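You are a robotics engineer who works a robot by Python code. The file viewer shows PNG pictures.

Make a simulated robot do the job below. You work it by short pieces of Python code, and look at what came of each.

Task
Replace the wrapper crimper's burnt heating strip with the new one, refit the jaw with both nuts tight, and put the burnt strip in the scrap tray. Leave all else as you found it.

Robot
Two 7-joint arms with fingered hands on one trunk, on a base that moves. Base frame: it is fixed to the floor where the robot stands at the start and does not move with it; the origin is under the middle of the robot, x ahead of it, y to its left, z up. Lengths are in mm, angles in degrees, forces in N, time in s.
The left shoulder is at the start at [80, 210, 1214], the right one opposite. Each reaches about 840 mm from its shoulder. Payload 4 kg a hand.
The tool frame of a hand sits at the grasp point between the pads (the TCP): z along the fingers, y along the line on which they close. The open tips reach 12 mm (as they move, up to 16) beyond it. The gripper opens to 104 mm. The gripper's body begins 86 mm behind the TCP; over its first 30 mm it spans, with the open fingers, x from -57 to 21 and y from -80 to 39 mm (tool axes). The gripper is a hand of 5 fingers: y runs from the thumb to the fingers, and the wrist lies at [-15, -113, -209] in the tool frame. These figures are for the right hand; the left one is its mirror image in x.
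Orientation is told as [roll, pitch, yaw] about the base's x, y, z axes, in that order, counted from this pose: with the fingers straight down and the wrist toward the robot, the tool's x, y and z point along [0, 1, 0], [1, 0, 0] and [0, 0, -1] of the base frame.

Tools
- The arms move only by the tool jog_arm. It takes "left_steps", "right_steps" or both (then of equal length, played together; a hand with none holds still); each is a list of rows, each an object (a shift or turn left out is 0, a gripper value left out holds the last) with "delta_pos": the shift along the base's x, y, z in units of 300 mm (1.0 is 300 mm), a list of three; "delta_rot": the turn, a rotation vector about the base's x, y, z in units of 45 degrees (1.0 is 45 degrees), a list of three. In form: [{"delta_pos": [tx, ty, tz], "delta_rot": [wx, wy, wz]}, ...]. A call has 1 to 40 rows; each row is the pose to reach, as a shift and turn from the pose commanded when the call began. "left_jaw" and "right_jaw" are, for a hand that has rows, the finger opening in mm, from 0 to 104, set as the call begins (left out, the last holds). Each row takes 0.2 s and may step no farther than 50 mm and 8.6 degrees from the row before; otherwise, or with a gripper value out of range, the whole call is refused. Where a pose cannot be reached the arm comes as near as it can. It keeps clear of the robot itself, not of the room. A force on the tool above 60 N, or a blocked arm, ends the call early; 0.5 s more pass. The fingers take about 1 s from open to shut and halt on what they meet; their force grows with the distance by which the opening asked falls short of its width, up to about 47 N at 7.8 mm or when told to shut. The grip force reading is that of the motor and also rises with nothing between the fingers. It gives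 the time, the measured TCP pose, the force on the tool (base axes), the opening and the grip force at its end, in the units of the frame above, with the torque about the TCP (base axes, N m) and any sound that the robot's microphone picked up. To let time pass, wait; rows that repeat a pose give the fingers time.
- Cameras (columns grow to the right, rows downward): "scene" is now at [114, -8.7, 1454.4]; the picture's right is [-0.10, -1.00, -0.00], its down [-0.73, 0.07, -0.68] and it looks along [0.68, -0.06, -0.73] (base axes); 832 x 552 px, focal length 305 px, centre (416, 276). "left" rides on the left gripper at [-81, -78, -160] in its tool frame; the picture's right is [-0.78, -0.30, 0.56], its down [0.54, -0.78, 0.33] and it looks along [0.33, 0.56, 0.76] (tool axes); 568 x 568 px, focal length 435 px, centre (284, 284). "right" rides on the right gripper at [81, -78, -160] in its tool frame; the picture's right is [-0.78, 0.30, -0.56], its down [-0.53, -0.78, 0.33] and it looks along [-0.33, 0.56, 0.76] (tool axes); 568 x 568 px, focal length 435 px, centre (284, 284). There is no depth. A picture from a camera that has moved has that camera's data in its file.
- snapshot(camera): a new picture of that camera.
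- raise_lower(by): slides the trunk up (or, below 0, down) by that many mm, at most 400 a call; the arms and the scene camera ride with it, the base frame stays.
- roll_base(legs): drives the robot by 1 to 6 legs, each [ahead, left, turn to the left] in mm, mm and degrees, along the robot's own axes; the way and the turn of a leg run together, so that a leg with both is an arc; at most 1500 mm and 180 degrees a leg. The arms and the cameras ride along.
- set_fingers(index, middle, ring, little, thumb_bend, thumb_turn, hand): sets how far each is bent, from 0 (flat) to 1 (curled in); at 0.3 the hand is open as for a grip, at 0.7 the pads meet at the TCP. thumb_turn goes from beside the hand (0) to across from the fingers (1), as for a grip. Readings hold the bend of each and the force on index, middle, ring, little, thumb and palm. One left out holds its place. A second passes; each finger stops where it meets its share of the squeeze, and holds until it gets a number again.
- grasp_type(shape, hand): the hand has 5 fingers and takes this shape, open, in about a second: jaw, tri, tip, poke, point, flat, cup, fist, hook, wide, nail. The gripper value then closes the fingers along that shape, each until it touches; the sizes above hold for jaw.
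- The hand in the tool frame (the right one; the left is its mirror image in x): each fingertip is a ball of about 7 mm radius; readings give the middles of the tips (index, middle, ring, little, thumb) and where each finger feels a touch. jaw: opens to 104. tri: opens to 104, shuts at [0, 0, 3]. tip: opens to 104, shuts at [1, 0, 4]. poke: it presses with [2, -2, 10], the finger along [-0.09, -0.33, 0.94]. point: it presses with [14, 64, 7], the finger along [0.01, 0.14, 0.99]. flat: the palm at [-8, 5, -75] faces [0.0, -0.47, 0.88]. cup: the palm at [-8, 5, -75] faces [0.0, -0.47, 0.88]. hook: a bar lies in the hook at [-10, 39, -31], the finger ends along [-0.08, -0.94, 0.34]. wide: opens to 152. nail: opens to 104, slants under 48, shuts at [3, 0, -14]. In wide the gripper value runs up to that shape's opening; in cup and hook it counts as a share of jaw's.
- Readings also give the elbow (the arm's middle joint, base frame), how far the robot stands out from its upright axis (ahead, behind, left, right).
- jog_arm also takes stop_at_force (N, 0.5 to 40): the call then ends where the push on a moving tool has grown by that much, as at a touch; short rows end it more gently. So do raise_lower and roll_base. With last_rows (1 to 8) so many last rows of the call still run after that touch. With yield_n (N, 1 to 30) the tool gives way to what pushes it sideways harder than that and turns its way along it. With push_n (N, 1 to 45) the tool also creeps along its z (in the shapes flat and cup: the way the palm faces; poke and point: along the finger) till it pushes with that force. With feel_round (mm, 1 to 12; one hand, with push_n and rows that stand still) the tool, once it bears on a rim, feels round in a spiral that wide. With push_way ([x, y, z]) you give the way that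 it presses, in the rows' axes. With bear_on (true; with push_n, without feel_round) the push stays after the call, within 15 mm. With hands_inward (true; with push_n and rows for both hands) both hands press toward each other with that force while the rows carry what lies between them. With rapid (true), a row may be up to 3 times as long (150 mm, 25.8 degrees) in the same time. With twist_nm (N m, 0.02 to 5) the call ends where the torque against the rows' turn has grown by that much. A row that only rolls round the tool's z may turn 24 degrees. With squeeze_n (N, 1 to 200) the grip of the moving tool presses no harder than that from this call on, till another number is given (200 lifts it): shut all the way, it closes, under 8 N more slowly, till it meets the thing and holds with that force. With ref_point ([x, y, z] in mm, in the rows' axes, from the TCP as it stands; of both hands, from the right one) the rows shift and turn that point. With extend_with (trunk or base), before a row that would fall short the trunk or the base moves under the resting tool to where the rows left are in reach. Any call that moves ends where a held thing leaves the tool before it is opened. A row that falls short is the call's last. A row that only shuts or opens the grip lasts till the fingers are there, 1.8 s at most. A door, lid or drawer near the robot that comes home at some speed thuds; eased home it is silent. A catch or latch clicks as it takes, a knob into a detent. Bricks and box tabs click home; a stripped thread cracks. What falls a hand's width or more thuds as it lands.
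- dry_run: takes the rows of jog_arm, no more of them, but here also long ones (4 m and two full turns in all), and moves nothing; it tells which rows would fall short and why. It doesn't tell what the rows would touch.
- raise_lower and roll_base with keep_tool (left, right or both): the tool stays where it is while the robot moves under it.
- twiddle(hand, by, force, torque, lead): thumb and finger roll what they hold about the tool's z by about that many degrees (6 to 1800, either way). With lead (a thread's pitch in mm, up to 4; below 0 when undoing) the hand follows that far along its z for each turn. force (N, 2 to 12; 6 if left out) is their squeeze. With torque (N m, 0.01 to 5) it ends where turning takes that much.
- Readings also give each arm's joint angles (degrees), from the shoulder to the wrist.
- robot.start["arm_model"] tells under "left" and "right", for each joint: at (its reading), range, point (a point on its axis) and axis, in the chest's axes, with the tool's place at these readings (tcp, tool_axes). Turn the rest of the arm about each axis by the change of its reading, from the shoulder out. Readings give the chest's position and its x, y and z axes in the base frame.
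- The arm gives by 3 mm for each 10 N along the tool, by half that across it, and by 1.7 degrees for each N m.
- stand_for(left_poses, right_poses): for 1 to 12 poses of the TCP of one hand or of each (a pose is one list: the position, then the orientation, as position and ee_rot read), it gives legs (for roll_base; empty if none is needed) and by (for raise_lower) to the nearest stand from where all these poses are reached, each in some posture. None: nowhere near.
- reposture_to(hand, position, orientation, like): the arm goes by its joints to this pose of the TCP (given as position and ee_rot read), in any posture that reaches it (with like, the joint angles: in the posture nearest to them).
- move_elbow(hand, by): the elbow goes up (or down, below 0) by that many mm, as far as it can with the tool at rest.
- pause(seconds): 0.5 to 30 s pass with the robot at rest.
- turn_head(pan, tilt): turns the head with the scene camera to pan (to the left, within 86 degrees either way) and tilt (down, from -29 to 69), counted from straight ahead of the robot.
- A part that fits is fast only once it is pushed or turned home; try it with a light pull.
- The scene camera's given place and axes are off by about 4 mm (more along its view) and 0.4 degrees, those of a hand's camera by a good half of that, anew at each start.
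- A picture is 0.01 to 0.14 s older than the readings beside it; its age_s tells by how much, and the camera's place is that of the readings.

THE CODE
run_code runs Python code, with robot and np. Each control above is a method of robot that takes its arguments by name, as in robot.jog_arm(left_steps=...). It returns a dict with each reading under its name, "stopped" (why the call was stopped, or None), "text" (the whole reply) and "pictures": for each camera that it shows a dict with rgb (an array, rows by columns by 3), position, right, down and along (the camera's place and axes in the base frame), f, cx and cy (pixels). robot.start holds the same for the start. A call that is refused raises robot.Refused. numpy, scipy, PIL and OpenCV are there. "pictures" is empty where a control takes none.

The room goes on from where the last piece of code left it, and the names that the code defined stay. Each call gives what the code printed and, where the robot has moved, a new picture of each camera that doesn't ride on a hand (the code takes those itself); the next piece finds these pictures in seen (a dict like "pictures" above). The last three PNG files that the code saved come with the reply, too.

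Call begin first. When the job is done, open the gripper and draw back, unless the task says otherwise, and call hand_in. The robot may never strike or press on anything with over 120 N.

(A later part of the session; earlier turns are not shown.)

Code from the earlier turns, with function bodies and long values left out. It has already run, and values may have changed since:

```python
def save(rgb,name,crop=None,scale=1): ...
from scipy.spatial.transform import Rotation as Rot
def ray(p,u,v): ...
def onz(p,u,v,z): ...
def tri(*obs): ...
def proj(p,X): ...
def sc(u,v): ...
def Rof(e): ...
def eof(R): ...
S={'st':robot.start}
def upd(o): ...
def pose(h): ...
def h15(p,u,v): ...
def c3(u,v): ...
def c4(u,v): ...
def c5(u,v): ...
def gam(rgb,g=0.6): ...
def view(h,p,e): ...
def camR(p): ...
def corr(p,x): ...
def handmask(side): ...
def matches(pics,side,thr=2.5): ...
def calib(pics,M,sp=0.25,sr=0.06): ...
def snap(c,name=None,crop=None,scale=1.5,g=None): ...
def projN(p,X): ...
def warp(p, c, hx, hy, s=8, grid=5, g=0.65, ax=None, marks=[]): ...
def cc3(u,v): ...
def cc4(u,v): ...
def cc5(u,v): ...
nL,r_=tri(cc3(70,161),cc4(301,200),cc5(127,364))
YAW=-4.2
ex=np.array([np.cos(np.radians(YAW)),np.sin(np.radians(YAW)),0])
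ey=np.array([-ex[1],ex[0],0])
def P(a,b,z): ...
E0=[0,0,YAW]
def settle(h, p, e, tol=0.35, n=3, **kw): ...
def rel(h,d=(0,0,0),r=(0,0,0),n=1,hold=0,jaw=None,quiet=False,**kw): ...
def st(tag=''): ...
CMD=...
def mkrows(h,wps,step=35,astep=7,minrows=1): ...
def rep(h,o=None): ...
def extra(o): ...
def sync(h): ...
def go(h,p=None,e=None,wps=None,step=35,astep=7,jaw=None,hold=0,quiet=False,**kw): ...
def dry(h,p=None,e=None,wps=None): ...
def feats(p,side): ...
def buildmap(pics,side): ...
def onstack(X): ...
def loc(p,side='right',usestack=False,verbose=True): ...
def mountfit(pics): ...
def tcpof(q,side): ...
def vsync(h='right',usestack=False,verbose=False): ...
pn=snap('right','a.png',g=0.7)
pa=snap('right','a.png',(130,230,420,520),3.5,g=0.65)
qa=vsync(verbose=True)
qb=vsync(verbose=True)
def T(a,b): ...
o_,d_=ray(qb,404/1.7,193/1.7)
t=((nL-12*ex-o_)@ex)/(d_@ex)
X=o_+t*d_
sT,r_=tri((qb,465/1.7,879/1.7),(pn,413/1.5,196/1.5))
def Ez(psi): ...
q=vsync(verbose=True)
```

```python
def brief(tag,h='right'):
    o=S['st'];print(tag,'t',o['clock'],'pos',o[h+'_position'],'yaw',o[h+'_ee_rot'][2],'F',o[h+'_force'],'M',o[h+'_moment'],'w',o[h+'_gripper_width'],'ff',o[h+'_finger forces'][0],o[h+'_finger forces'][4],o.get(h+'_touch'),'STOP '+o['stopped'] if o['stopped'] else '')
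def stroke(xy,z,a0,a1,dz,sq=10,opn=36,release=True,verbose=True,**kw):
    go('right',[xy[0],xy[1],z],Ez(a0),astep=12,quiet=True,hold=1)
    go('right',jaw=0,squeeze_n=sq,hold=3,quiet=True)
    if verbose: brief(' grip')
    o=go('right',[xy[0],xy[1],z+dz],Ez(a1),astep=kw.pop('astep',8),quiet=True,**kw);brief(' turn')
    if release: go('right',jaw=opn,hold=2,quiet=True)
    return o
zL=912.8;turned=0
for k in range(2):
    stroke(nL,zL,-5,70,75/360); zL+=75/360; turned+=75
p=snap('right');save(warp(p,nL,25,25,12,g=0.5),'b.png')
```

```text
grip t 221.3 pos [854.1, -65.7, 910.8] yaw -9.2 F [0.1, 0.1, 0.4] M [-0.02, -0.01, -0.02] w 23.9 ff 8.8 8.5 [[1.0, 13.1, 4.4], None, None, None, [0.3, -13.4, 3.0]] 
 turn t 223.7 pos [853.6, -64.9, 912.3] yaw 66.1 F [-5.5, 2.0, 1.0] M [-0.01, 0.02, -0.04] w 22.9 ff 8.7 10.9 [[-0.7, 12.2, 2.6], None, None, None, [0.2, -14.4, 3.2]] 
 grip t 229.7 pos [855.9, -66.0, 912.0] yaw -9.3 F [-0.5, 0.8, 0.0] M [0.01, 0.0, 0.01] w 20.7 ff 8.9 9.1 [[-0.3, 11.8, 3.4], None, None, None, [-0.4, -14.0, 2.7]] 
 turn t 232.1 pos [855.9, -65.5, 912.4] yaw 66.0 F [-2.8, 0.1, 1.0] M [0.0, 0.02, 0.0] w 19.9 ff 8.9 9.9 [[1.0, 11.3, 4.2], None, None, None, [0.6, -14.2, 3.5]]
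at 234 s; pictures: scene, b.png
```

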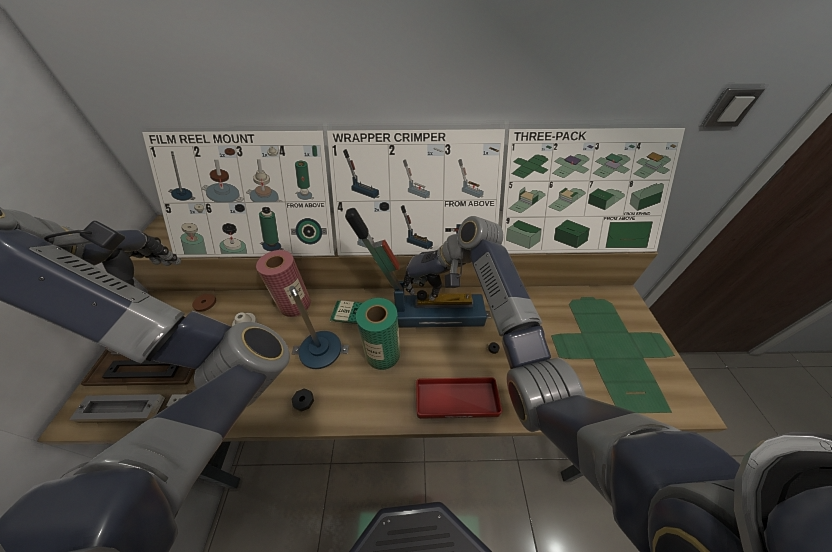

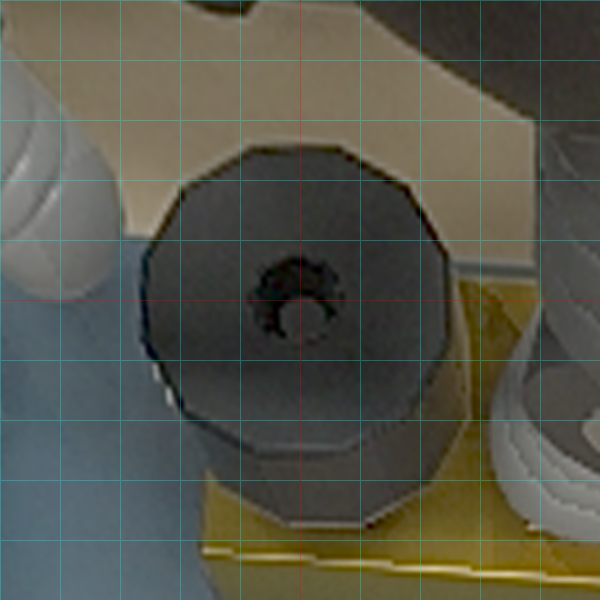

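```python
for k in range(17):
    o=stroke(nL,zL,-5,70,75/360,verbose=False); zL+=75/360; turned+=75
    if np.linalg.norm(o['right_force'])>12 or o['stopped']: break
print(turned,zL)
go('right',None,Ez(5),astep=12,quiet=True,hold=2)
q=vsync(verbose=True);save(warp(q,nL+[0,0,turned/360],25,25,12,g=0.5),'b.png')
```

```text
turn t 239.8 pos [854.0, -66.1, 912.3] yaw 65.7 F [-1.8, 1.7, 0.0] M [-0.01, 0.01, -0.03] w 20.6 ff 10.1 9.7 [[0.6, 13.1, 4.1], None, None, None, [1.3, -13.3, 3.6]] 
 turn t 247.4 pos [855.6, -65.4, 911.4] yaw 66.1 F [-3.1, 0.6, -0.3] M [-0.01, -0.02, -0.03] w 22.1 ff 9.3 9.8 [[1.9, 13.0, 4.6], None, None, None, [0.4, -13.8, 2.7]] 
 turn t 255.0 pos [856.0, -65.1, 913.8] yaw 66.0 F [-0.1, -0.1, -0.6] M [-0.01, -0.06, 0.03] w 20.7 ff 10.0 9.4 [[0.5, 12.1, 4.4], None, None, None, [1.1, -14.0, 2.9]] 
 turn t 262.9 pos [854.4, -64.1, 912.6] yaw 65.8 F [-2.2, 2.7, 1.9] M [0.0, 0.02, -0.04] w 18.7 ff 10.2 10.1 [[-0.7, 11.8, 3.5], None, None, None, [0.0, -13.8, 3.6]] 
 turn t 270.9 pos [855.8, -65.0, 913.7] yaw 66.0 F [-1.5, -0.4, -0.1] M [-0.03, 0.02, -0.02] w 21.6 ff 8.9 10.9 [[-0.4, 12.5, 4.3], None, None, None, [1.3, -14.2, 3.8]] 
 turn t 279.3 pos [855.2, -66.6, 914.3] yaw 65.7 F [-1.9, 0.3, -0.8] M [0.04, 0.0, -0.03] w 21.3 ff 8.9 9.6 [[-0.3, 12.9, 3.4], None, None, None, [1.9, -14.5, 3.4]] 
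 turn t 287.6 pos [854.4, -65.5, 914.8] yaw 65.9 F [-3.3, 2.1, 0.7] M [-0.01, -0.01, -0.03] w 20.6 ff 10.6 10.3 [[-1.6, 13.4, 4.7], None, None, None, [0.0, -14.7, 2.7]] 
 turn t 296.0 pos [854.4, -64.8, 913.9] yaw 66.0 F [0.0, 2.5, 0.9] M [0.06, -0.06, 0.0] w 17.0 ff 11.8 9.2 [[-0.4, 11.9, 4.8], None, None, None, [1.4, -13.6, 3.5]] 
 turn t 304.9 pos [855.5, -64.9, 914.1] yaw 65.7 F [0.7, 1.1, 1.4] M [0.06, -0.04, -0.04] w 23.0 ff 9.6 8.2 [[0.4, 13.4, 4.4], None, None, None, [0.5, -13.6, 1.5]] 
 turn t 313.9 pos [855.9, -65.6, 913.8] yaw 66.0 F [0.1, -1.6, -1.0] M [-0.02, 0.0, -0.03] w 22.7 ff 8.1 9.5 [[1.2, 13.1, 4.3], None, None, None, [0.2, -13.6, 2.4]] 
 turn t 322.1 pos [855.7, -65.1, 915.3] yaw 66.0 F [-0.1, -0.5, 1.5] M [0.0, -0.02, 0.0] w 23.0 ff 8.3 8.3 [[0.0, 13.3, 4.1], None, None, None, [1.5, -13.9, 3.5]] 
 turn t 330.2 pos [855.5, -66.3, 915.3] yaw 65.9 F [-1.1, 0.0, -0.5] M [0.02, 0.01, -0.05] w 24.3 ff 3.3 3.2 [[-0.8, 12.6, 3.6], None, None, None, [2.0, -13.5, 2.4]] 
 turn t 338.7 pos [855.4, -65.7, 914.5] yaw 66.1 F [1.1, 0.8, 0.6] M [0.03, -0.01, -0.04] w 19.4 ff 10.1 8.9 [[1.1, 11.9, 4.8], None, None, None, [-0.6, -13.9, 2.9]] 
 turn t 347.0 pos [854.8, -66.8, 915.3] yaw 65.9 F [-0.1, 3.0, -0.1] M [0.02, 0.0, -0.02] w 23.6 ff 9.8 7.5 [[0.4, 12.7, 3.9], None, None, None, [0.8, -12.4, 2.3]] 
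 turn t 355.1 pos [855.3, -66.9, 915.5] yaw 66.0 F [0.8, 1.2, 0.1] M [0.01, 0.01, -0.03] w 21.3 ff 7.0 6.5 [[-0.4, 13.2, 3.6], None, None, None, [1.1, -13.0, 2.9]] 
 turn t 363.2 pos [855.7, -65.4, 916.3] yaw 66.0 F [1.2, 0.9, 0.0] M [0.03, 0.03, -0.04] w 22.9 ff 9.7 8.7 [[1.0, 13.4, 4.7], None, None, None, [-0.8, -14.4, 1.3]] 
 turn t 371.6 pos [854.3, -66.1, 916.1] yaw 66.0 F [0.8, 2.7, -0.1] M [0.01, 0.0, -0.03] w 22.7 ff 10.1 7.3 [[0.5, 12.0, 3.7], None, None, None, [1.8, -14.2, 3.6]] 
1425 916.758333333334
loc n 83 inl 38 low 2 x [-0.82  0.36 -0.34 -0.06 -0.   -0.17] tcp [856.37 -66.5  916.89] [-0.02 -0.14  0.5 ]
at 375 s; pictures: scene, b.png
```

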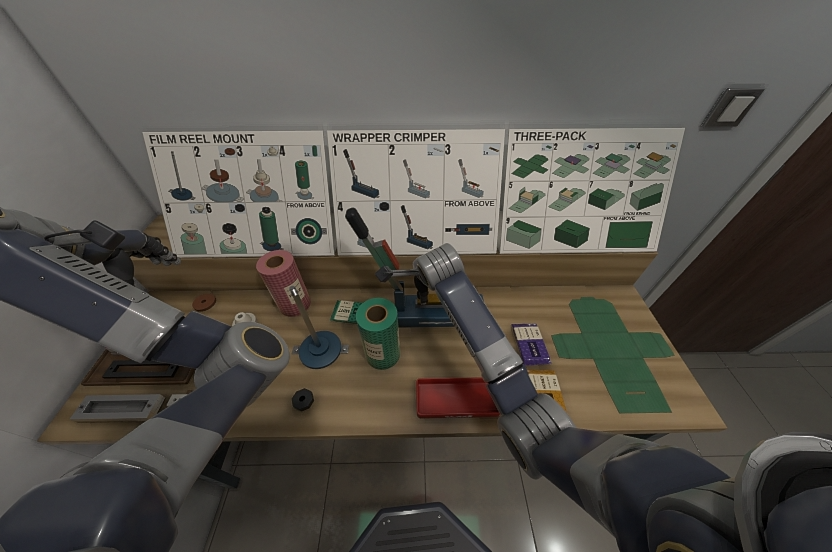

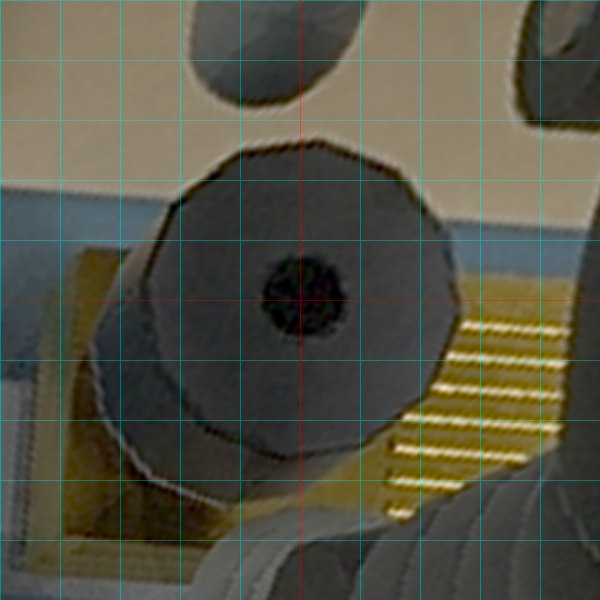

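```python
free=False
for k in range(6):
    o=stroke(nL,zL,-5,60,65/360,release=False,verbose=False); zL+=65/360; turned+=65
    go('right',hold=2,quiet=True);f0=np.array(S['st'].get('right_mean force',S['st']['right_force']))
    o=go('right',[nL[0],nL[1],zL+3.5],None,step=1,stop_at_force=3,hold=2,quiet=True);brief(' pull');print(f0,o.get('right_mean force'))
    if not o['stopped'] and o['right_force'][2]>-2: free=True;break
    go('right',[nL[0],nL[1],zL],None,hold=1,quiet=True);go('right',jaw=36,hold=2,quiet=True)
print(free,turned)
p=snap('right','a.png',(130,230,420,520),3.5,g=0.65)
```

```text
turn t 380.6 pos [854.1, -64.3, 917.3] yaw 56.2 F [-2.8, 1.5, -0.3] M [0.03, -0.01, -0.04] w 21.6 ff 8.9 9.8 [[-0.3, 12.2, 4.0], None, None, None, [-0.3, -14.3, 3.1]] 
 pull t 383.2 pos [854.1, -62.1, 916.7] yaw 55.8 F [-1.4, 1.8, -0.1] M [-0.01, 0.01, 0.03] w 19.4 ff 9.7 9.6 [[-1.1, 11.8, 4.0], None, None, None, [-0.7, -13.9, 3.2]] STOP stopped in row 5 (right hand): the force on the tool changed by as much as was asked; the commanded pose now lies on the row's line, as far along as the tool got
[-1.91  1.14 -0.19] None
 turn t 392.1 pos [855.1, -68.2, 918.1] yaw 55.8 F [5.4, -0.4, 0.7] M [0.02, -0.01, 0.01] w 18.0 ff 11.3 8.2 [[0.7, 14.1, 5.9], None, None, None, [0.9, -13.7, 2.8]] 
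 pull t 394.1 pos [854.6, -65.9, 920.4] yaw 55.8 F [4.3, 0.6, -0.5] M [-0.02, -0.03, 0.01] w 19.8 ff 10.4 7.7 [[1.1, 12.0, 5.7], None, None, None, [2.5, -13.3, 2.4]] 
[4.96 0.13 0.49] [3.49, 0.58, -1.49]
True 1555
at 394 s; pictures: scene, a.png
```

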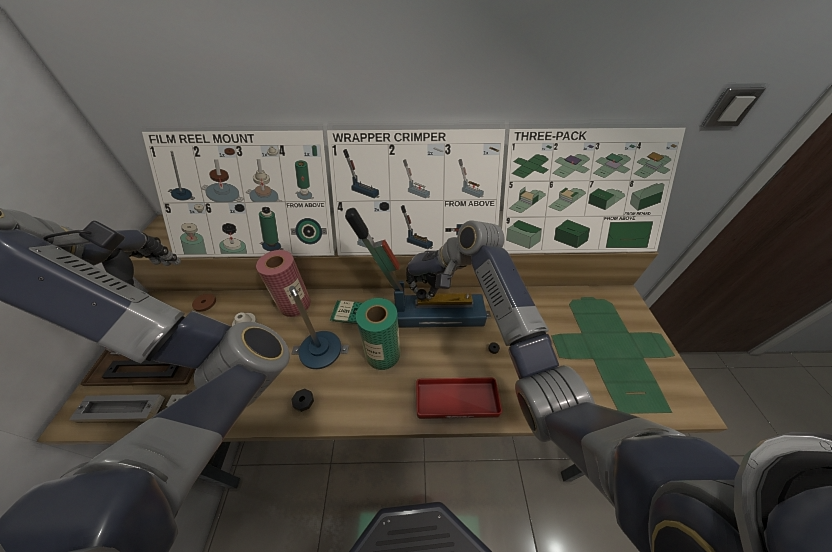

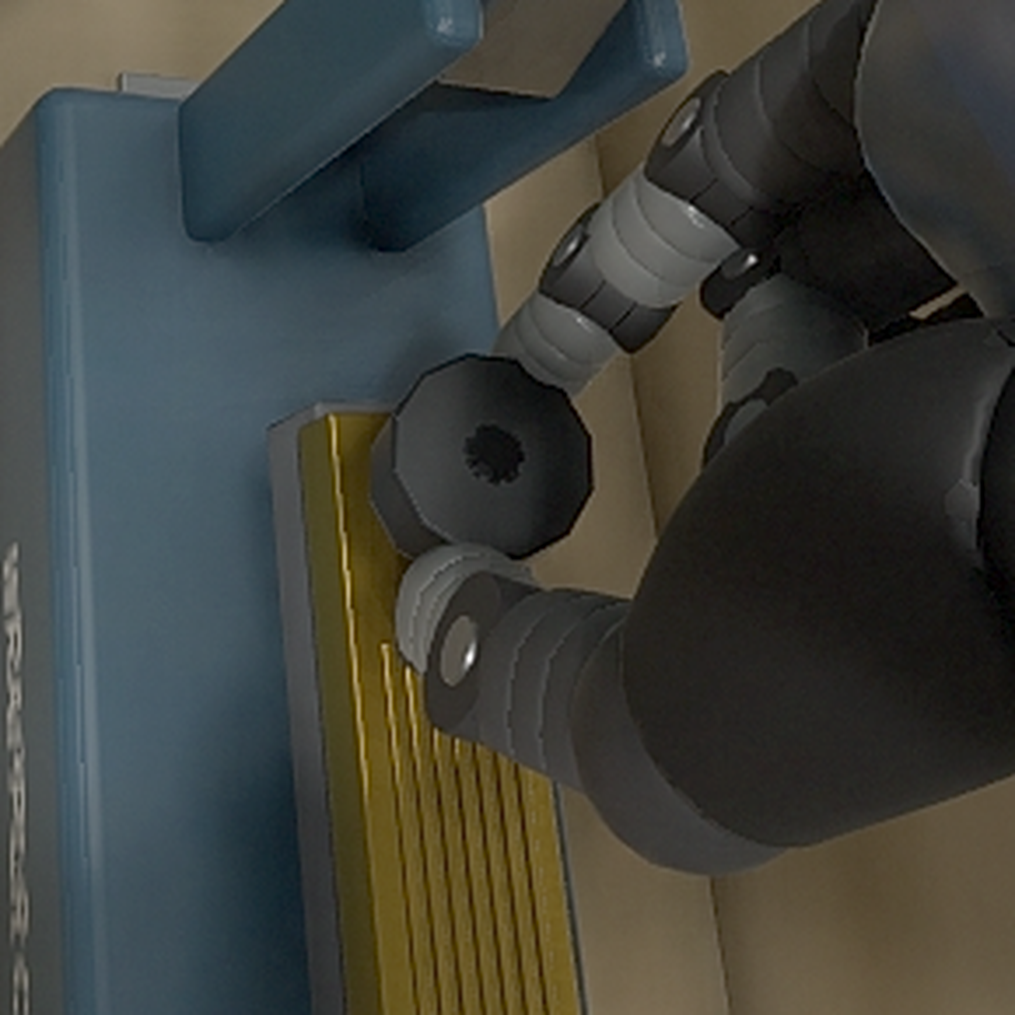

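```python
def go(h,p=None,e=None,wps=None,step=35,astep=7,jaw=None,hold=0,quiet=False,**kw):
    p0,Rs=CMD[h]
    rows,pp,Rp=mkrows(h,wps or [(p,e)],step,astep)
    rows+= [rows[-1]]*hold
    a={h+'_steps':rows}
    if jaw is not None: a[h+'_jaw']=jaw
    o=upd(robot.jog_arm(**a,**kw))
    CMD[h]=[pp,Rp]
    q,Rq=pose(h)
    if 'yield_n' in kw or 'feel_round' in kw or (o['stopped'] and wps): CMD[h]=[q,Rq]
    elif 'push_n' in kw: CMD[h][0]=np.array([pp[0],pp[1],q[2]])
    elif o['stopped']:
        d=pp-p0;L=np.linalg.norm(d);rv=Rot.from_matrix(Rp@Rs.T).as_rotvec();A=np.linalg.norm(rv)
        if np.degrees(A)>max(L,2): t=Rot.from_matrix(Rq@Rs.T).as_rotvec()@rv/A**2
        elif L>0: t=(q-p0)@d/L**2
        else: t=1
        t=np.clip(t,0,1);CMD[h]=[p0+t*d,Rot.from_rotvec(rv*t).as_matrix()@Rs]
    if not quiet: brief('',h)
    return o
def mf(h='right',n=3):
    o=go(h,hold=n,quiet=True);f=np.array(o[h+'_mean force']);return f
def sh(h,d,**kw): return go(h,CMD[h][0]+np.array(d,float),None,**kw)
sh('right',[1.2,0.8,0],hold=1);print(mf())
sh('right',[0,0,6],step=1.5,stop_at_force=4);print(mf())
p=snap('right','a.png',(130,230,420,520),3.5,g=0.65)
```

```text
t 394.8 pos [855.0, -67.2, 919.3] yaw 56.1 F [1.4, 0.0, -0.9] M [-0.01, 0.0, 0.0] w 19.8 ff 9.8 8.2 [[0.5, 12.4, 4.8], None, None, None, [1.8, -13.4, 3.1]] 
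[ 1.94  0.4  -0.38]
 t 396.9 pos [854.5, -66.6, 927.0] yaw 55.8 F [0.1, -0.6, 0.0] M [0.02, 0.01, 0.0] w 21.3 ff 4.1 3.9 [[1.3, 12.4, 4.0], None, None, None, [3.3, -14.8, 2.6]] 
[-0.1   0.06 -0.05]
at 398 s; pictures: scene, a.png
```

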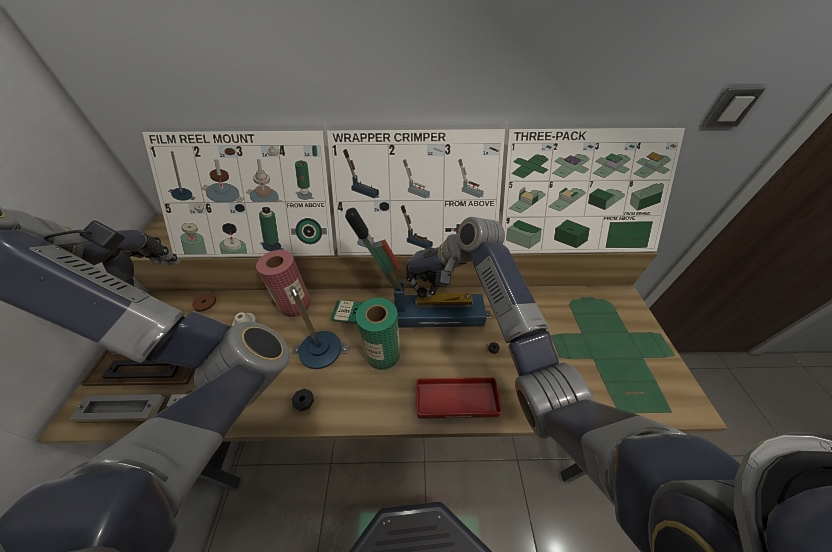

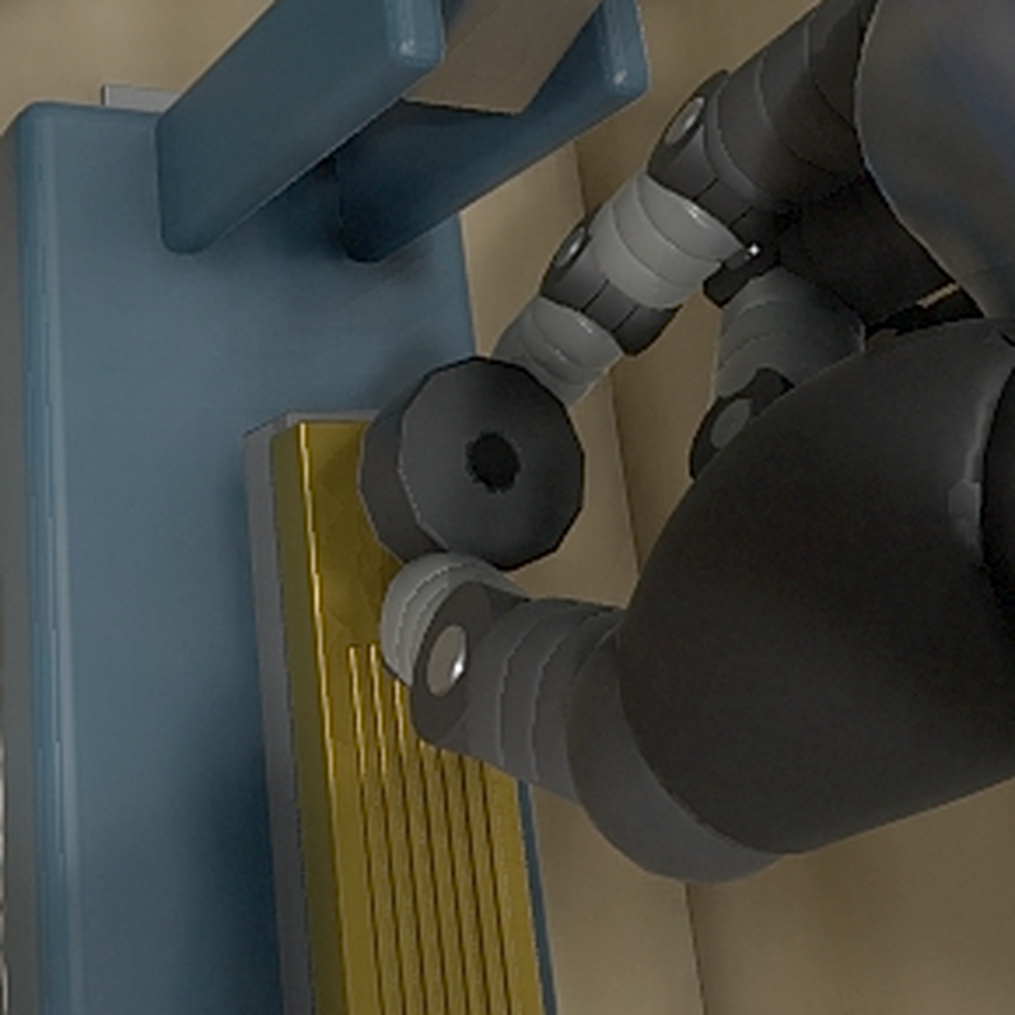

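```python
sh('right',[0,0,18],step=4,stop_at_force=4)
go('right',wps=[([820,-110,960],Ez(25)),([738,-185,930],E0),([738,-185,865],E0)],step=20)
p=snap('right','a.png',(130,230,420,520),3,g=0.65)
o=go('right',[738,-185,828],E0,step=2,stop_at_force=2)
print(mf())
p=snap('right','b.png',(130,230,420,520),3,g=0.65)
```

```text
t 399.3 pos [854.7, -68.4, 944.7] yaw 55.8 F [-0.6, 0.7, -0.3] M [0.02, 0.05, -0.01] w 20.9 ff 4.3 4.2 [[1.0, 12.9, 4.4], None, None, None, [2.6, -14.2, 2.7]] 
 t 402.7 pos [737.9, -186.6, 864.3] yaw -4.2 F [0.7, -0.5, 0.0] M [0.01, 0.01, 0.01] w 21.3 ff 4.3 4.2 [[0.9, 12.0, 4.1], None, None, None, [2.7, -14.3, 2.5]] 
 t 406.8 pos [737.4, -187.8, 835.2] yaw -4.3 F [0.3, 0.8, 0.1] M [0.0, 0.01, -0.01] w 21.5 ff 5.3 5.2 [[1.3, 12.4, 4.0], None, None, None, [2.5, -13.2, 1.5]] STOP stopped in row 18 (right hand): the force on the tool changed by as much as was asked; the commanded pose now lies on the row's line, as far along as the tool got
[ 0.05 -0.29  0.97]
at 408 s; pictures: scene, a.png, b.png
```

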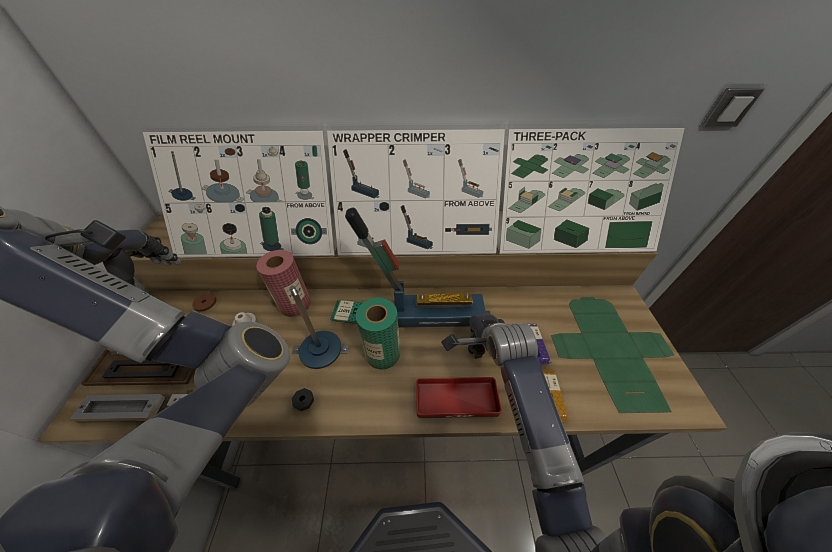

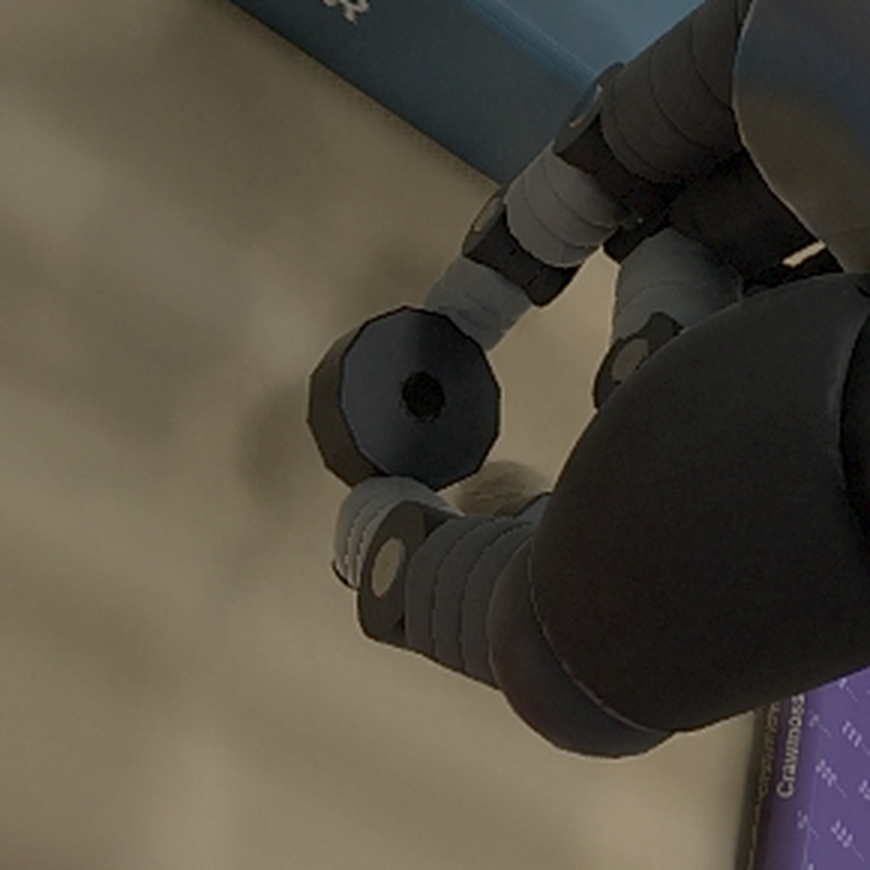

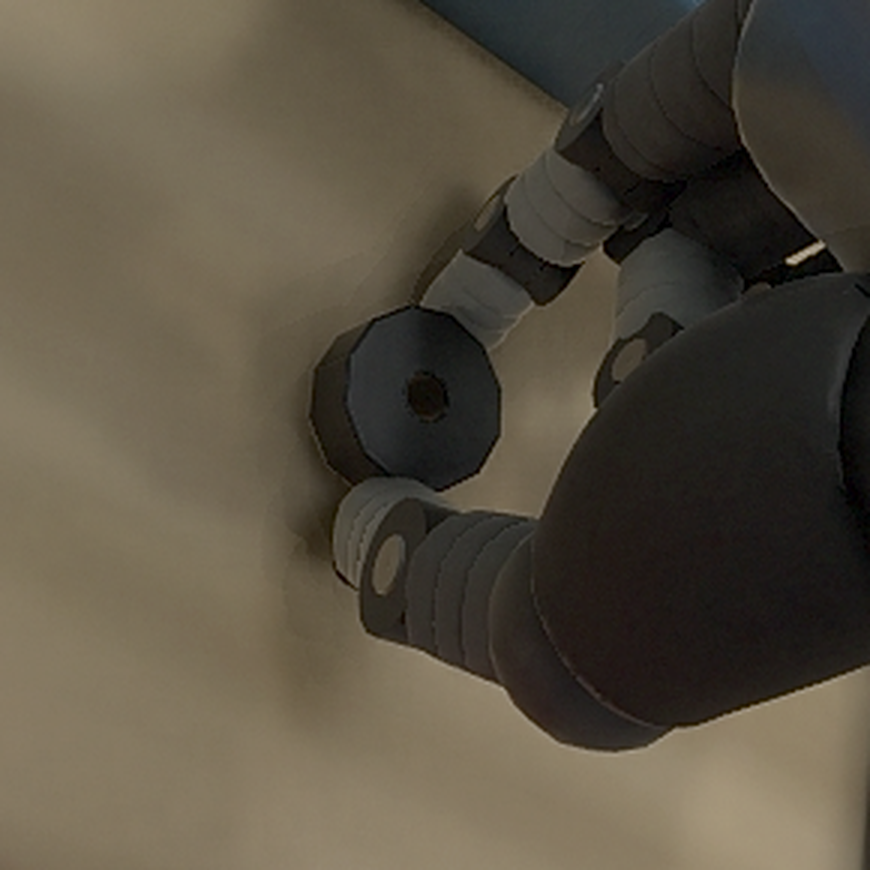

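```python
go('right',jaw=44,hold=3)
go('right',[738,-185,885],E0,step=12,hold=1)
pb=snap('right','a.png',g=0.7)
go('right',[790,-150,965],E0,step=25)
o=upd(robot.grasp_type(shape='tri',hand='right'));print(o['right_fingertips'])
for w in [50,40,28,20]:
    o=go('right',jaw=w,hold=4,quiet=True);print(w,o['right_gripper_width'],o['right_fingertips'],o['right_bend'])
go('right',jaw=46,hold=3)
q=vsync(verbose=True);save(gam(q['rgb'],0.7),'b.png',scale=1.7)
```

```text
t 409.7 pos [737.3, -187.4, 834.8] yaw -4.3 F [0.3, -0.4, -0.1] M [-0.03, -0.03, -0.03] w 43.2 ff 0.0 0.0 None 
 t 411.3 pos [735.0, -187.4, 884.5] yaw -4.3 F [-0.1, 0.4, 0.1] M [-0.02, -0.02, 0.02] w 43.2 ff 0.0 0.1 None 
 t 412.8 pos [790.2, -152.0, 965.2] yaw -4.3 F [0.1, 0.0, -0.3] M [0.03, -0.03, -0.01] w 43.2 ff 0.0 0.0 None 
[[7.6, 58.0, 2.8], [-7.5, 56.0, 4.4], [-25.7, -6.7, -55.2], [-36.0, -9.1, -61.6], [0.5, -58.4, 2.2]]
50 49.6 [[9.0, 31.8, 4.0], [-7.7, 31.0, 4.5], [-25.7, -6.7, -55.2], [-36.5, -9.3, -61.8], [0.8, -33.6, 3.3]] [0.51, 0.51, 0.95, 0.96, 0.51, 1.0]
40 38.6 [[9.2, 27.5, 3.7], [-9.2, 26.9, 4.0], [-25.7, -6.7, -55.2], [-36.6, -7.5, -62.1], [0.4, -28.3, 3.5]] [0.55, 0.55, 0.95, 0.96, 0.55, 1.0]
28 29.8 [[8.7, 20.9, 4.4], [-9.0, 21.5, 3.6], [-25.7, -6.7, -55.2], [-36.6, -7.5, -62.1], [0.0, -22.1, 2.0]] [0.6, 0.59, 0.95, 0.96, 0.58, 1.0]
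20 21.2 [[8.9, 17.2, 3.8], [-8.9, 17.6, 2.7], [-25.5, -6.7, -56.6], [-36.6, -7.5, -62.1], [-0.3, -17.8, 2.8]] [0.63, 0.62, 0.95, 0.96, 0.62, 1.0]
 t 421.8 pos [790.6, -153.5, 965.5] yaw -4.3 F [-0.5, -0.9, 0.3] M [0.0, 0.02, -0.01] w 44.6 ff 0.0 0.1 None 
loc n 288 inl 169 low 6 x [-0.09  0.19  1.78 -0.04 -0.03 -0.05] tcp [ 791.03 -152.93  965.79] [ 0.25  0.29 -4.23]
at 422 s; pictures: scene, a.png, b.png
```

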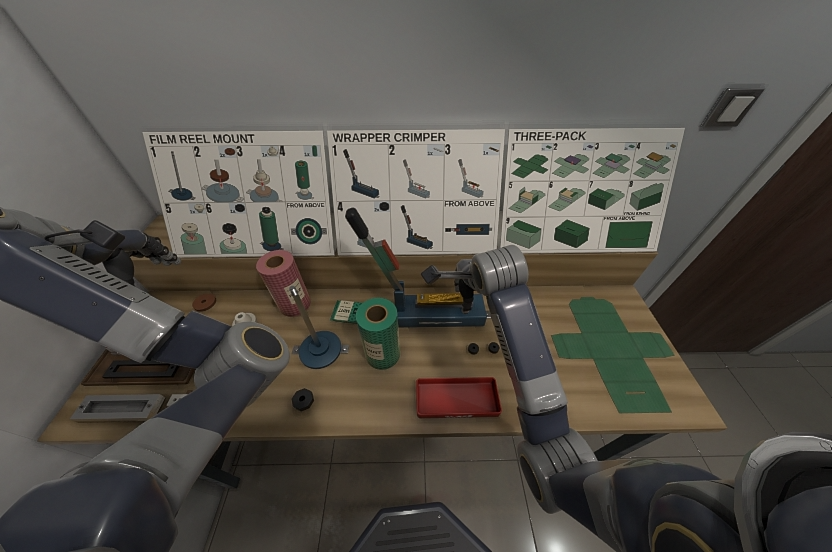

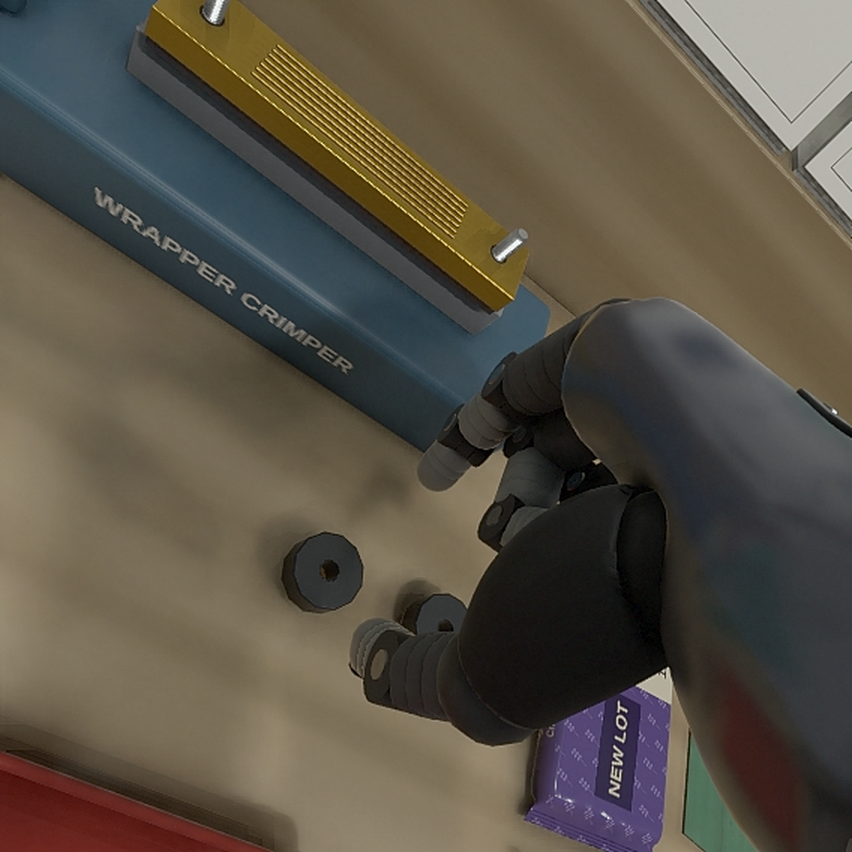

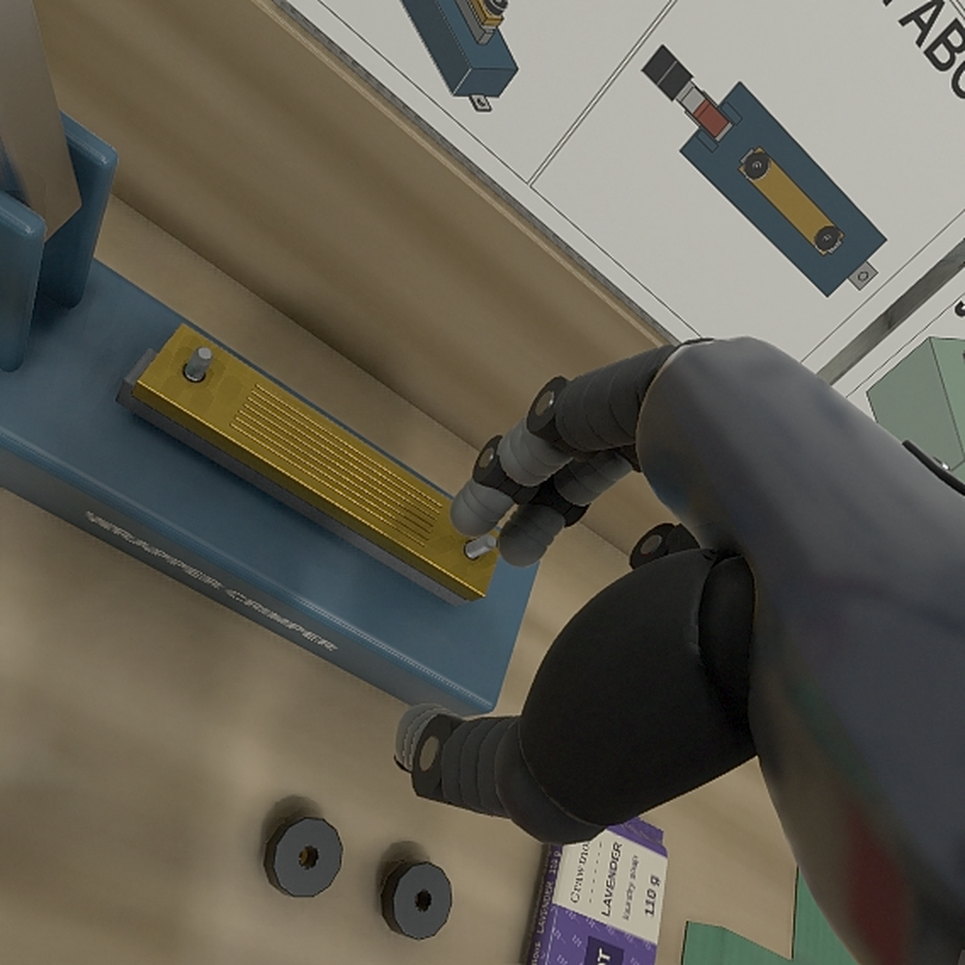

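```python
nutA=onz(q,423/1.7,901/1.7,839);nutB=onz(q,309/1.7,857/1.7,839);print(nutA,nutB)
print(tri((q,309/1.7,857/1.7),(pb,329/1.5,570/1.5)))
EG=Rot.from_euler('z',YAW,degrees=True).as_matrix()@Rof([0,-2,0])
go('right',P(0,0,935),EG,step=20,hold=1)
q=vsync(verbose=True)
go('right',P(0,0,898.5),EG,step=6,stop_at_force=4,hold=2)
q=vsync(verbose=True)
go('right',P(0,0,898.5),EG,hold=1)
go('right',jaw=0,squeeze_n=16,hold=5);print(S['st']['right_fingertips'],S['st']['right_finger forces'],mf())
qj0=loc(snap('right'));save(gam(qj0['rgb'],0.65),'a.png',(100,200,420,520),3)
```

```text
[ 734.55 -232.54  839.  ] [ 736.89 -181.85  839.  ]
(array([ 736.75, -181.07,  841.96]), array([0.37, 0.37]))
 t 423.4 pos [849.1, -123.6, 934.5] yaw -4.1 F [0.2, 0.2, -1.3] M [0.01, -0.02, -0.01] w 44.6 ff 0.0 0.0 None 
loc n 191 inl 114 low 1 x [-0.6  -0.73 -0.23  0.01 -0.13  0.03] tcp [ 849.05 -123.11  933.7 ] [-0.04 -2.03 -4.08]
 t 425.4 pos [850.6, -124.6, 897.7] yaw -4.1 F [0.4, 0.2, -0.4] M [-0.01, 0.01, 0.0] w 44.6 ff 0.1 0.0 None 
loc n 98 inl 46 low 2 x [-0.23 -0.43  0.32  0.01 -0.03  0.02] tcp [ 850.51 -123.99  897.68] [-0.06 -1.93 -4.22]
 t 426.1 pos [850.3, -123.3, 899.8] yaw -4.1 F [-0.3, -0.6, -0.1] M [-0.01, -0.05, 0.0] w 44.6 ff 0.0 0.0 None 
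 t 428.5 pos [850.1, -123.2, 899.5] yaw -4.1 F [-1.2, 0.3, 0.6] M [0.01, 0.0, 0.02] w 21.7 ff 7.6 15.0 [[7.4, 14.5, 4.2], [-8.9, 13.5, 3.7], None, None, [0.2, -13.7, 2.6]] 
[[7.9, 17.9, 3.9], [-9.1, 18.0, 4.4], [-24.6, -6.5, -63.6], [-37.4, -6.4, -69.9], [0.2, -19.2, 2.9]] [7.6, 6.4, 0.1, 0.0, 15.0, 0.0] [-0.73  0.45  0.26]
loc n 110 inl 53 low 2 x [-1.05 -0.96 -0.35  0.17  0.06  0.16] tcp [ 851.77 -122.87  899.05] [-0.05 -2.12 -4.17]
at 429 s; pictures: scene, a.png
```

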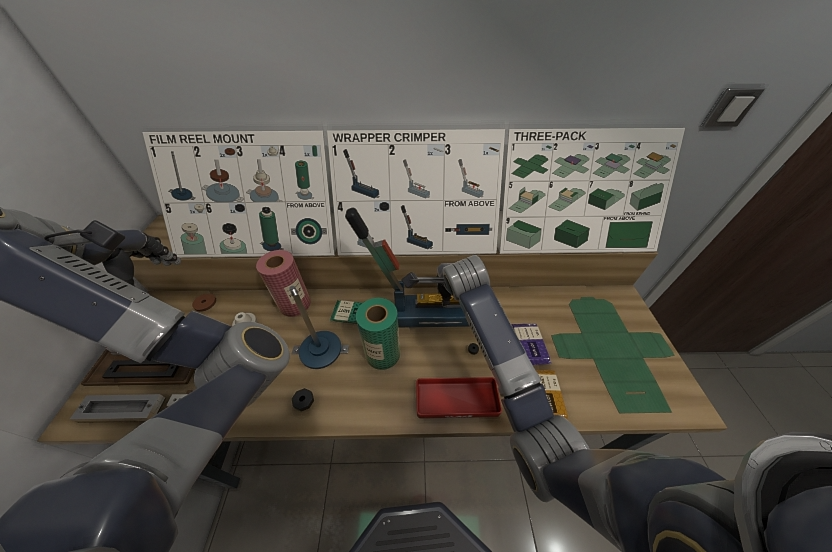

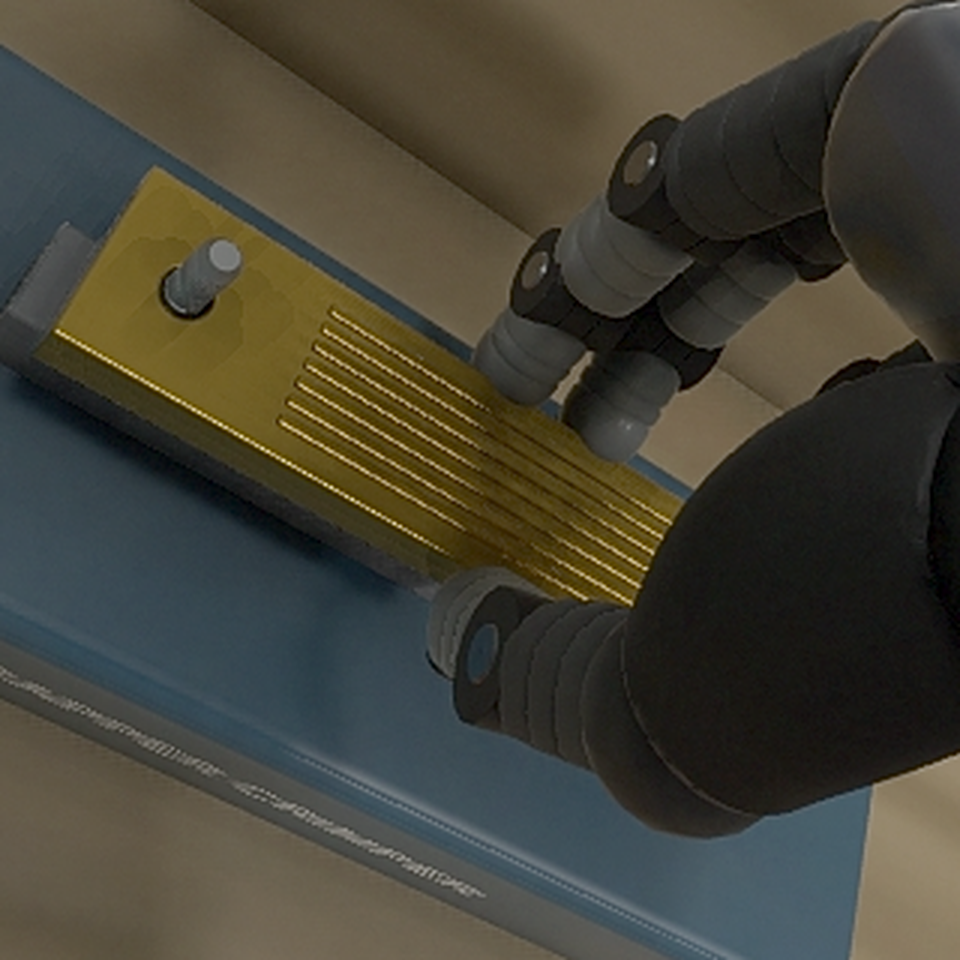

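```python
sh('right',[0,0,8],step=1.5,stop_at_force=9);print(mf())
p=snap('right','a.png',(100,200,420,520),3,g=0.65)
if not S['st']['stopped']:
    sh('right',[0,0,30],step=2.5,stop_at_force=6);print(mf())
    qj1=snap('right','b.png',(100,200,420,520),3,g=0.65)
```

```text
t 430.9 pos [851.3, -123.9, 906.0] yaw -4.1 F [-1.9, 0.2, -5.0] M [-0.01, 0.05, -0.01] w 20.8 ff 7.3 15.5 [[7.6, 13.1, 3.7], [-9.3, 13.3, 3.7], None, None, [-0.1, -14.3, 2.4]] 
[-2.65  0.35 -4.13]
 t 434.7 pos [850.1, -122.9, 938.1] yaw -4.1 F [0.1, -0.5, -3.6] M [-0.02, -0.02, 0.01] w 20.8 ff 8.0 15.5 [[9.7, 13.4, 3.6], [-8.7, 14.6, 3.5], None, None, [-0.9, -13.7, 3.1]] 
[-0.12  0.08 -3.38]
at 436 s; pictures: scene, a.png, b.png
```

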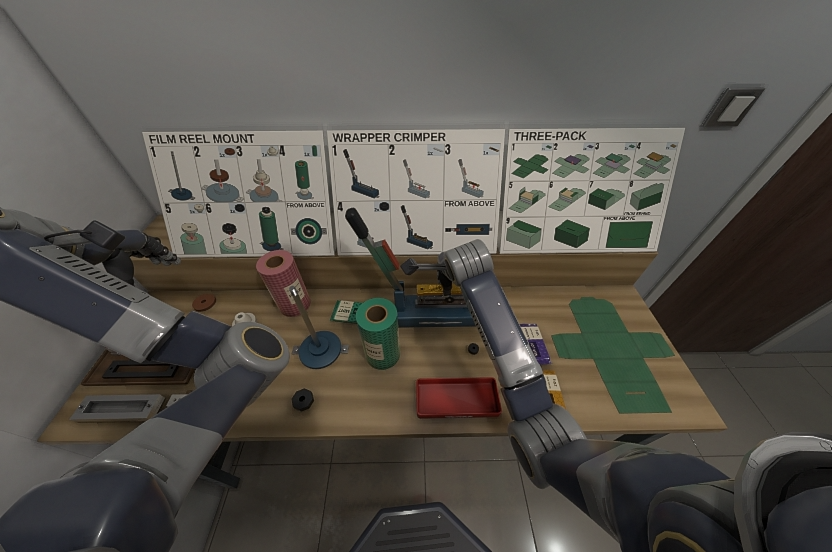

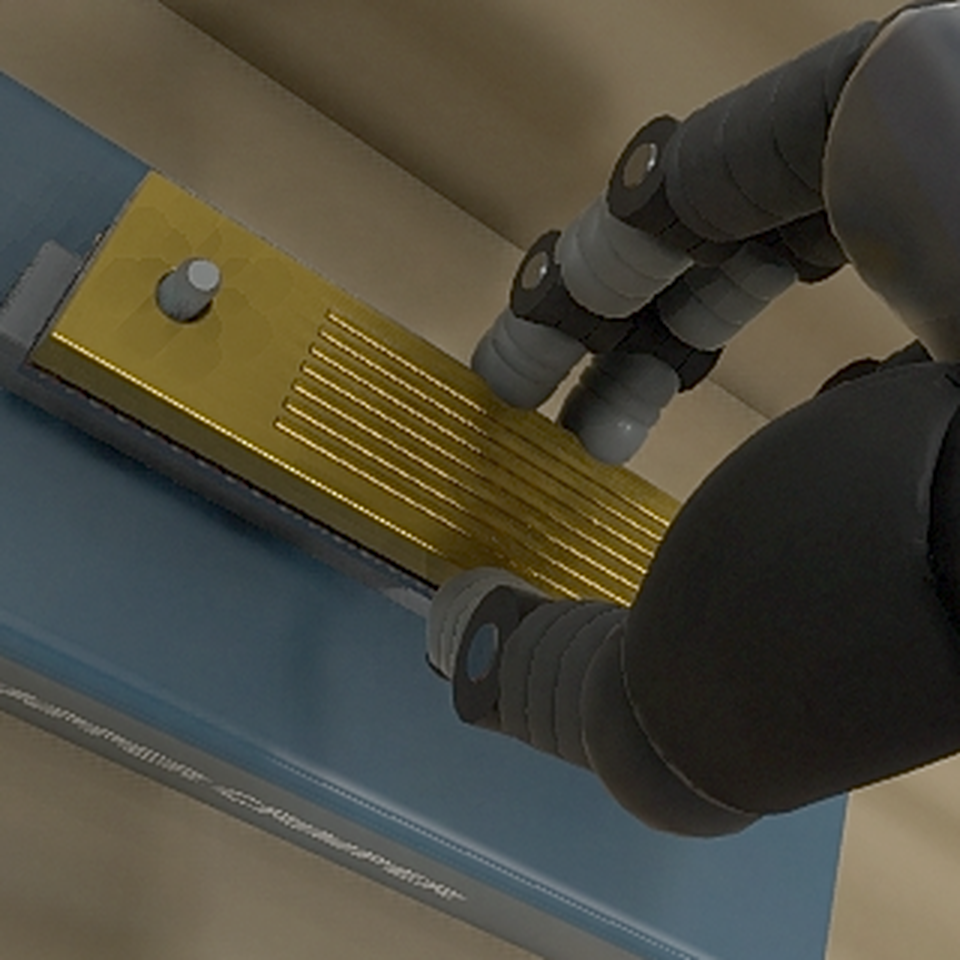

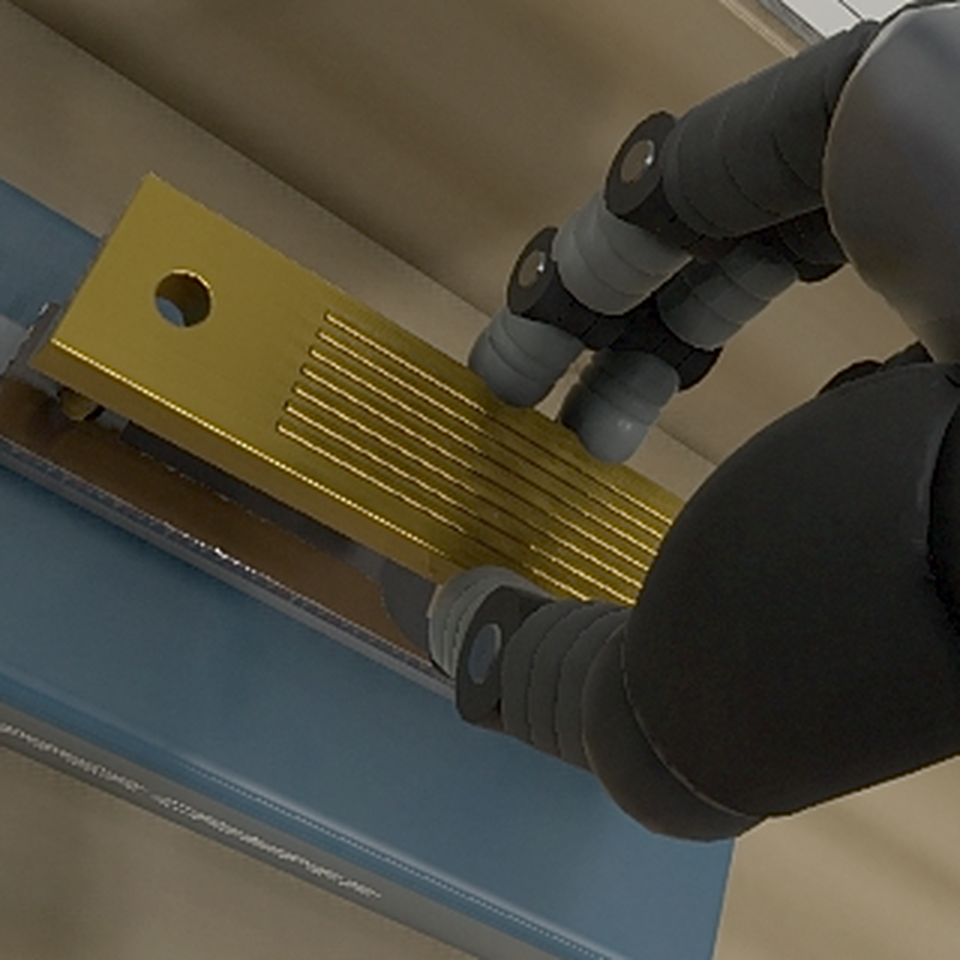

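```python
go('right',wps=[([770,-123,938],None),([725,-92,905],None),([725,-92,850],None)],step=15)
print(mf())
o=go('right',[725,-92,826],None,step=1.5,stop_at_force=4);print(mf())
p=snap('right','a.png',(100,200,420,520),3,g=0.65)
```

```text
t 439.0 pos [725.4, -93.4, 850.0] yaw -4.1 F [-1.0, 0.3, -3.0] M [-0.01, -0.01, -0.01] w 21.3 ff 8.3 15.4 [[9.6, 14.0, 3.9], [-8.3, 13.3, 4.6], None, None, [-0.4, -13.6, 2.3]] 
[ 0.16  0.11 -3.51]
 t 443.6 pos [724.8, -89.4, 833.0] yaw -4.1 F [-1.2, -0.5, -1.3] M [0.06, 0.04, 0.0] w 20.5 ff 8.2 16.8 [[9.1, 12.9, 3.9], [-9.2, 15.0, 4.1], None, None, [0.3, -15.4, 4.1]] STOP stopped in row 16 (right hand): the force on the tool changed by as much as was asked; the commanded pose now lies on the row's line, as far along as the tool got
[-0.53 -0.17 -1.01]
at 445 s; pictures: scene, a.png
```

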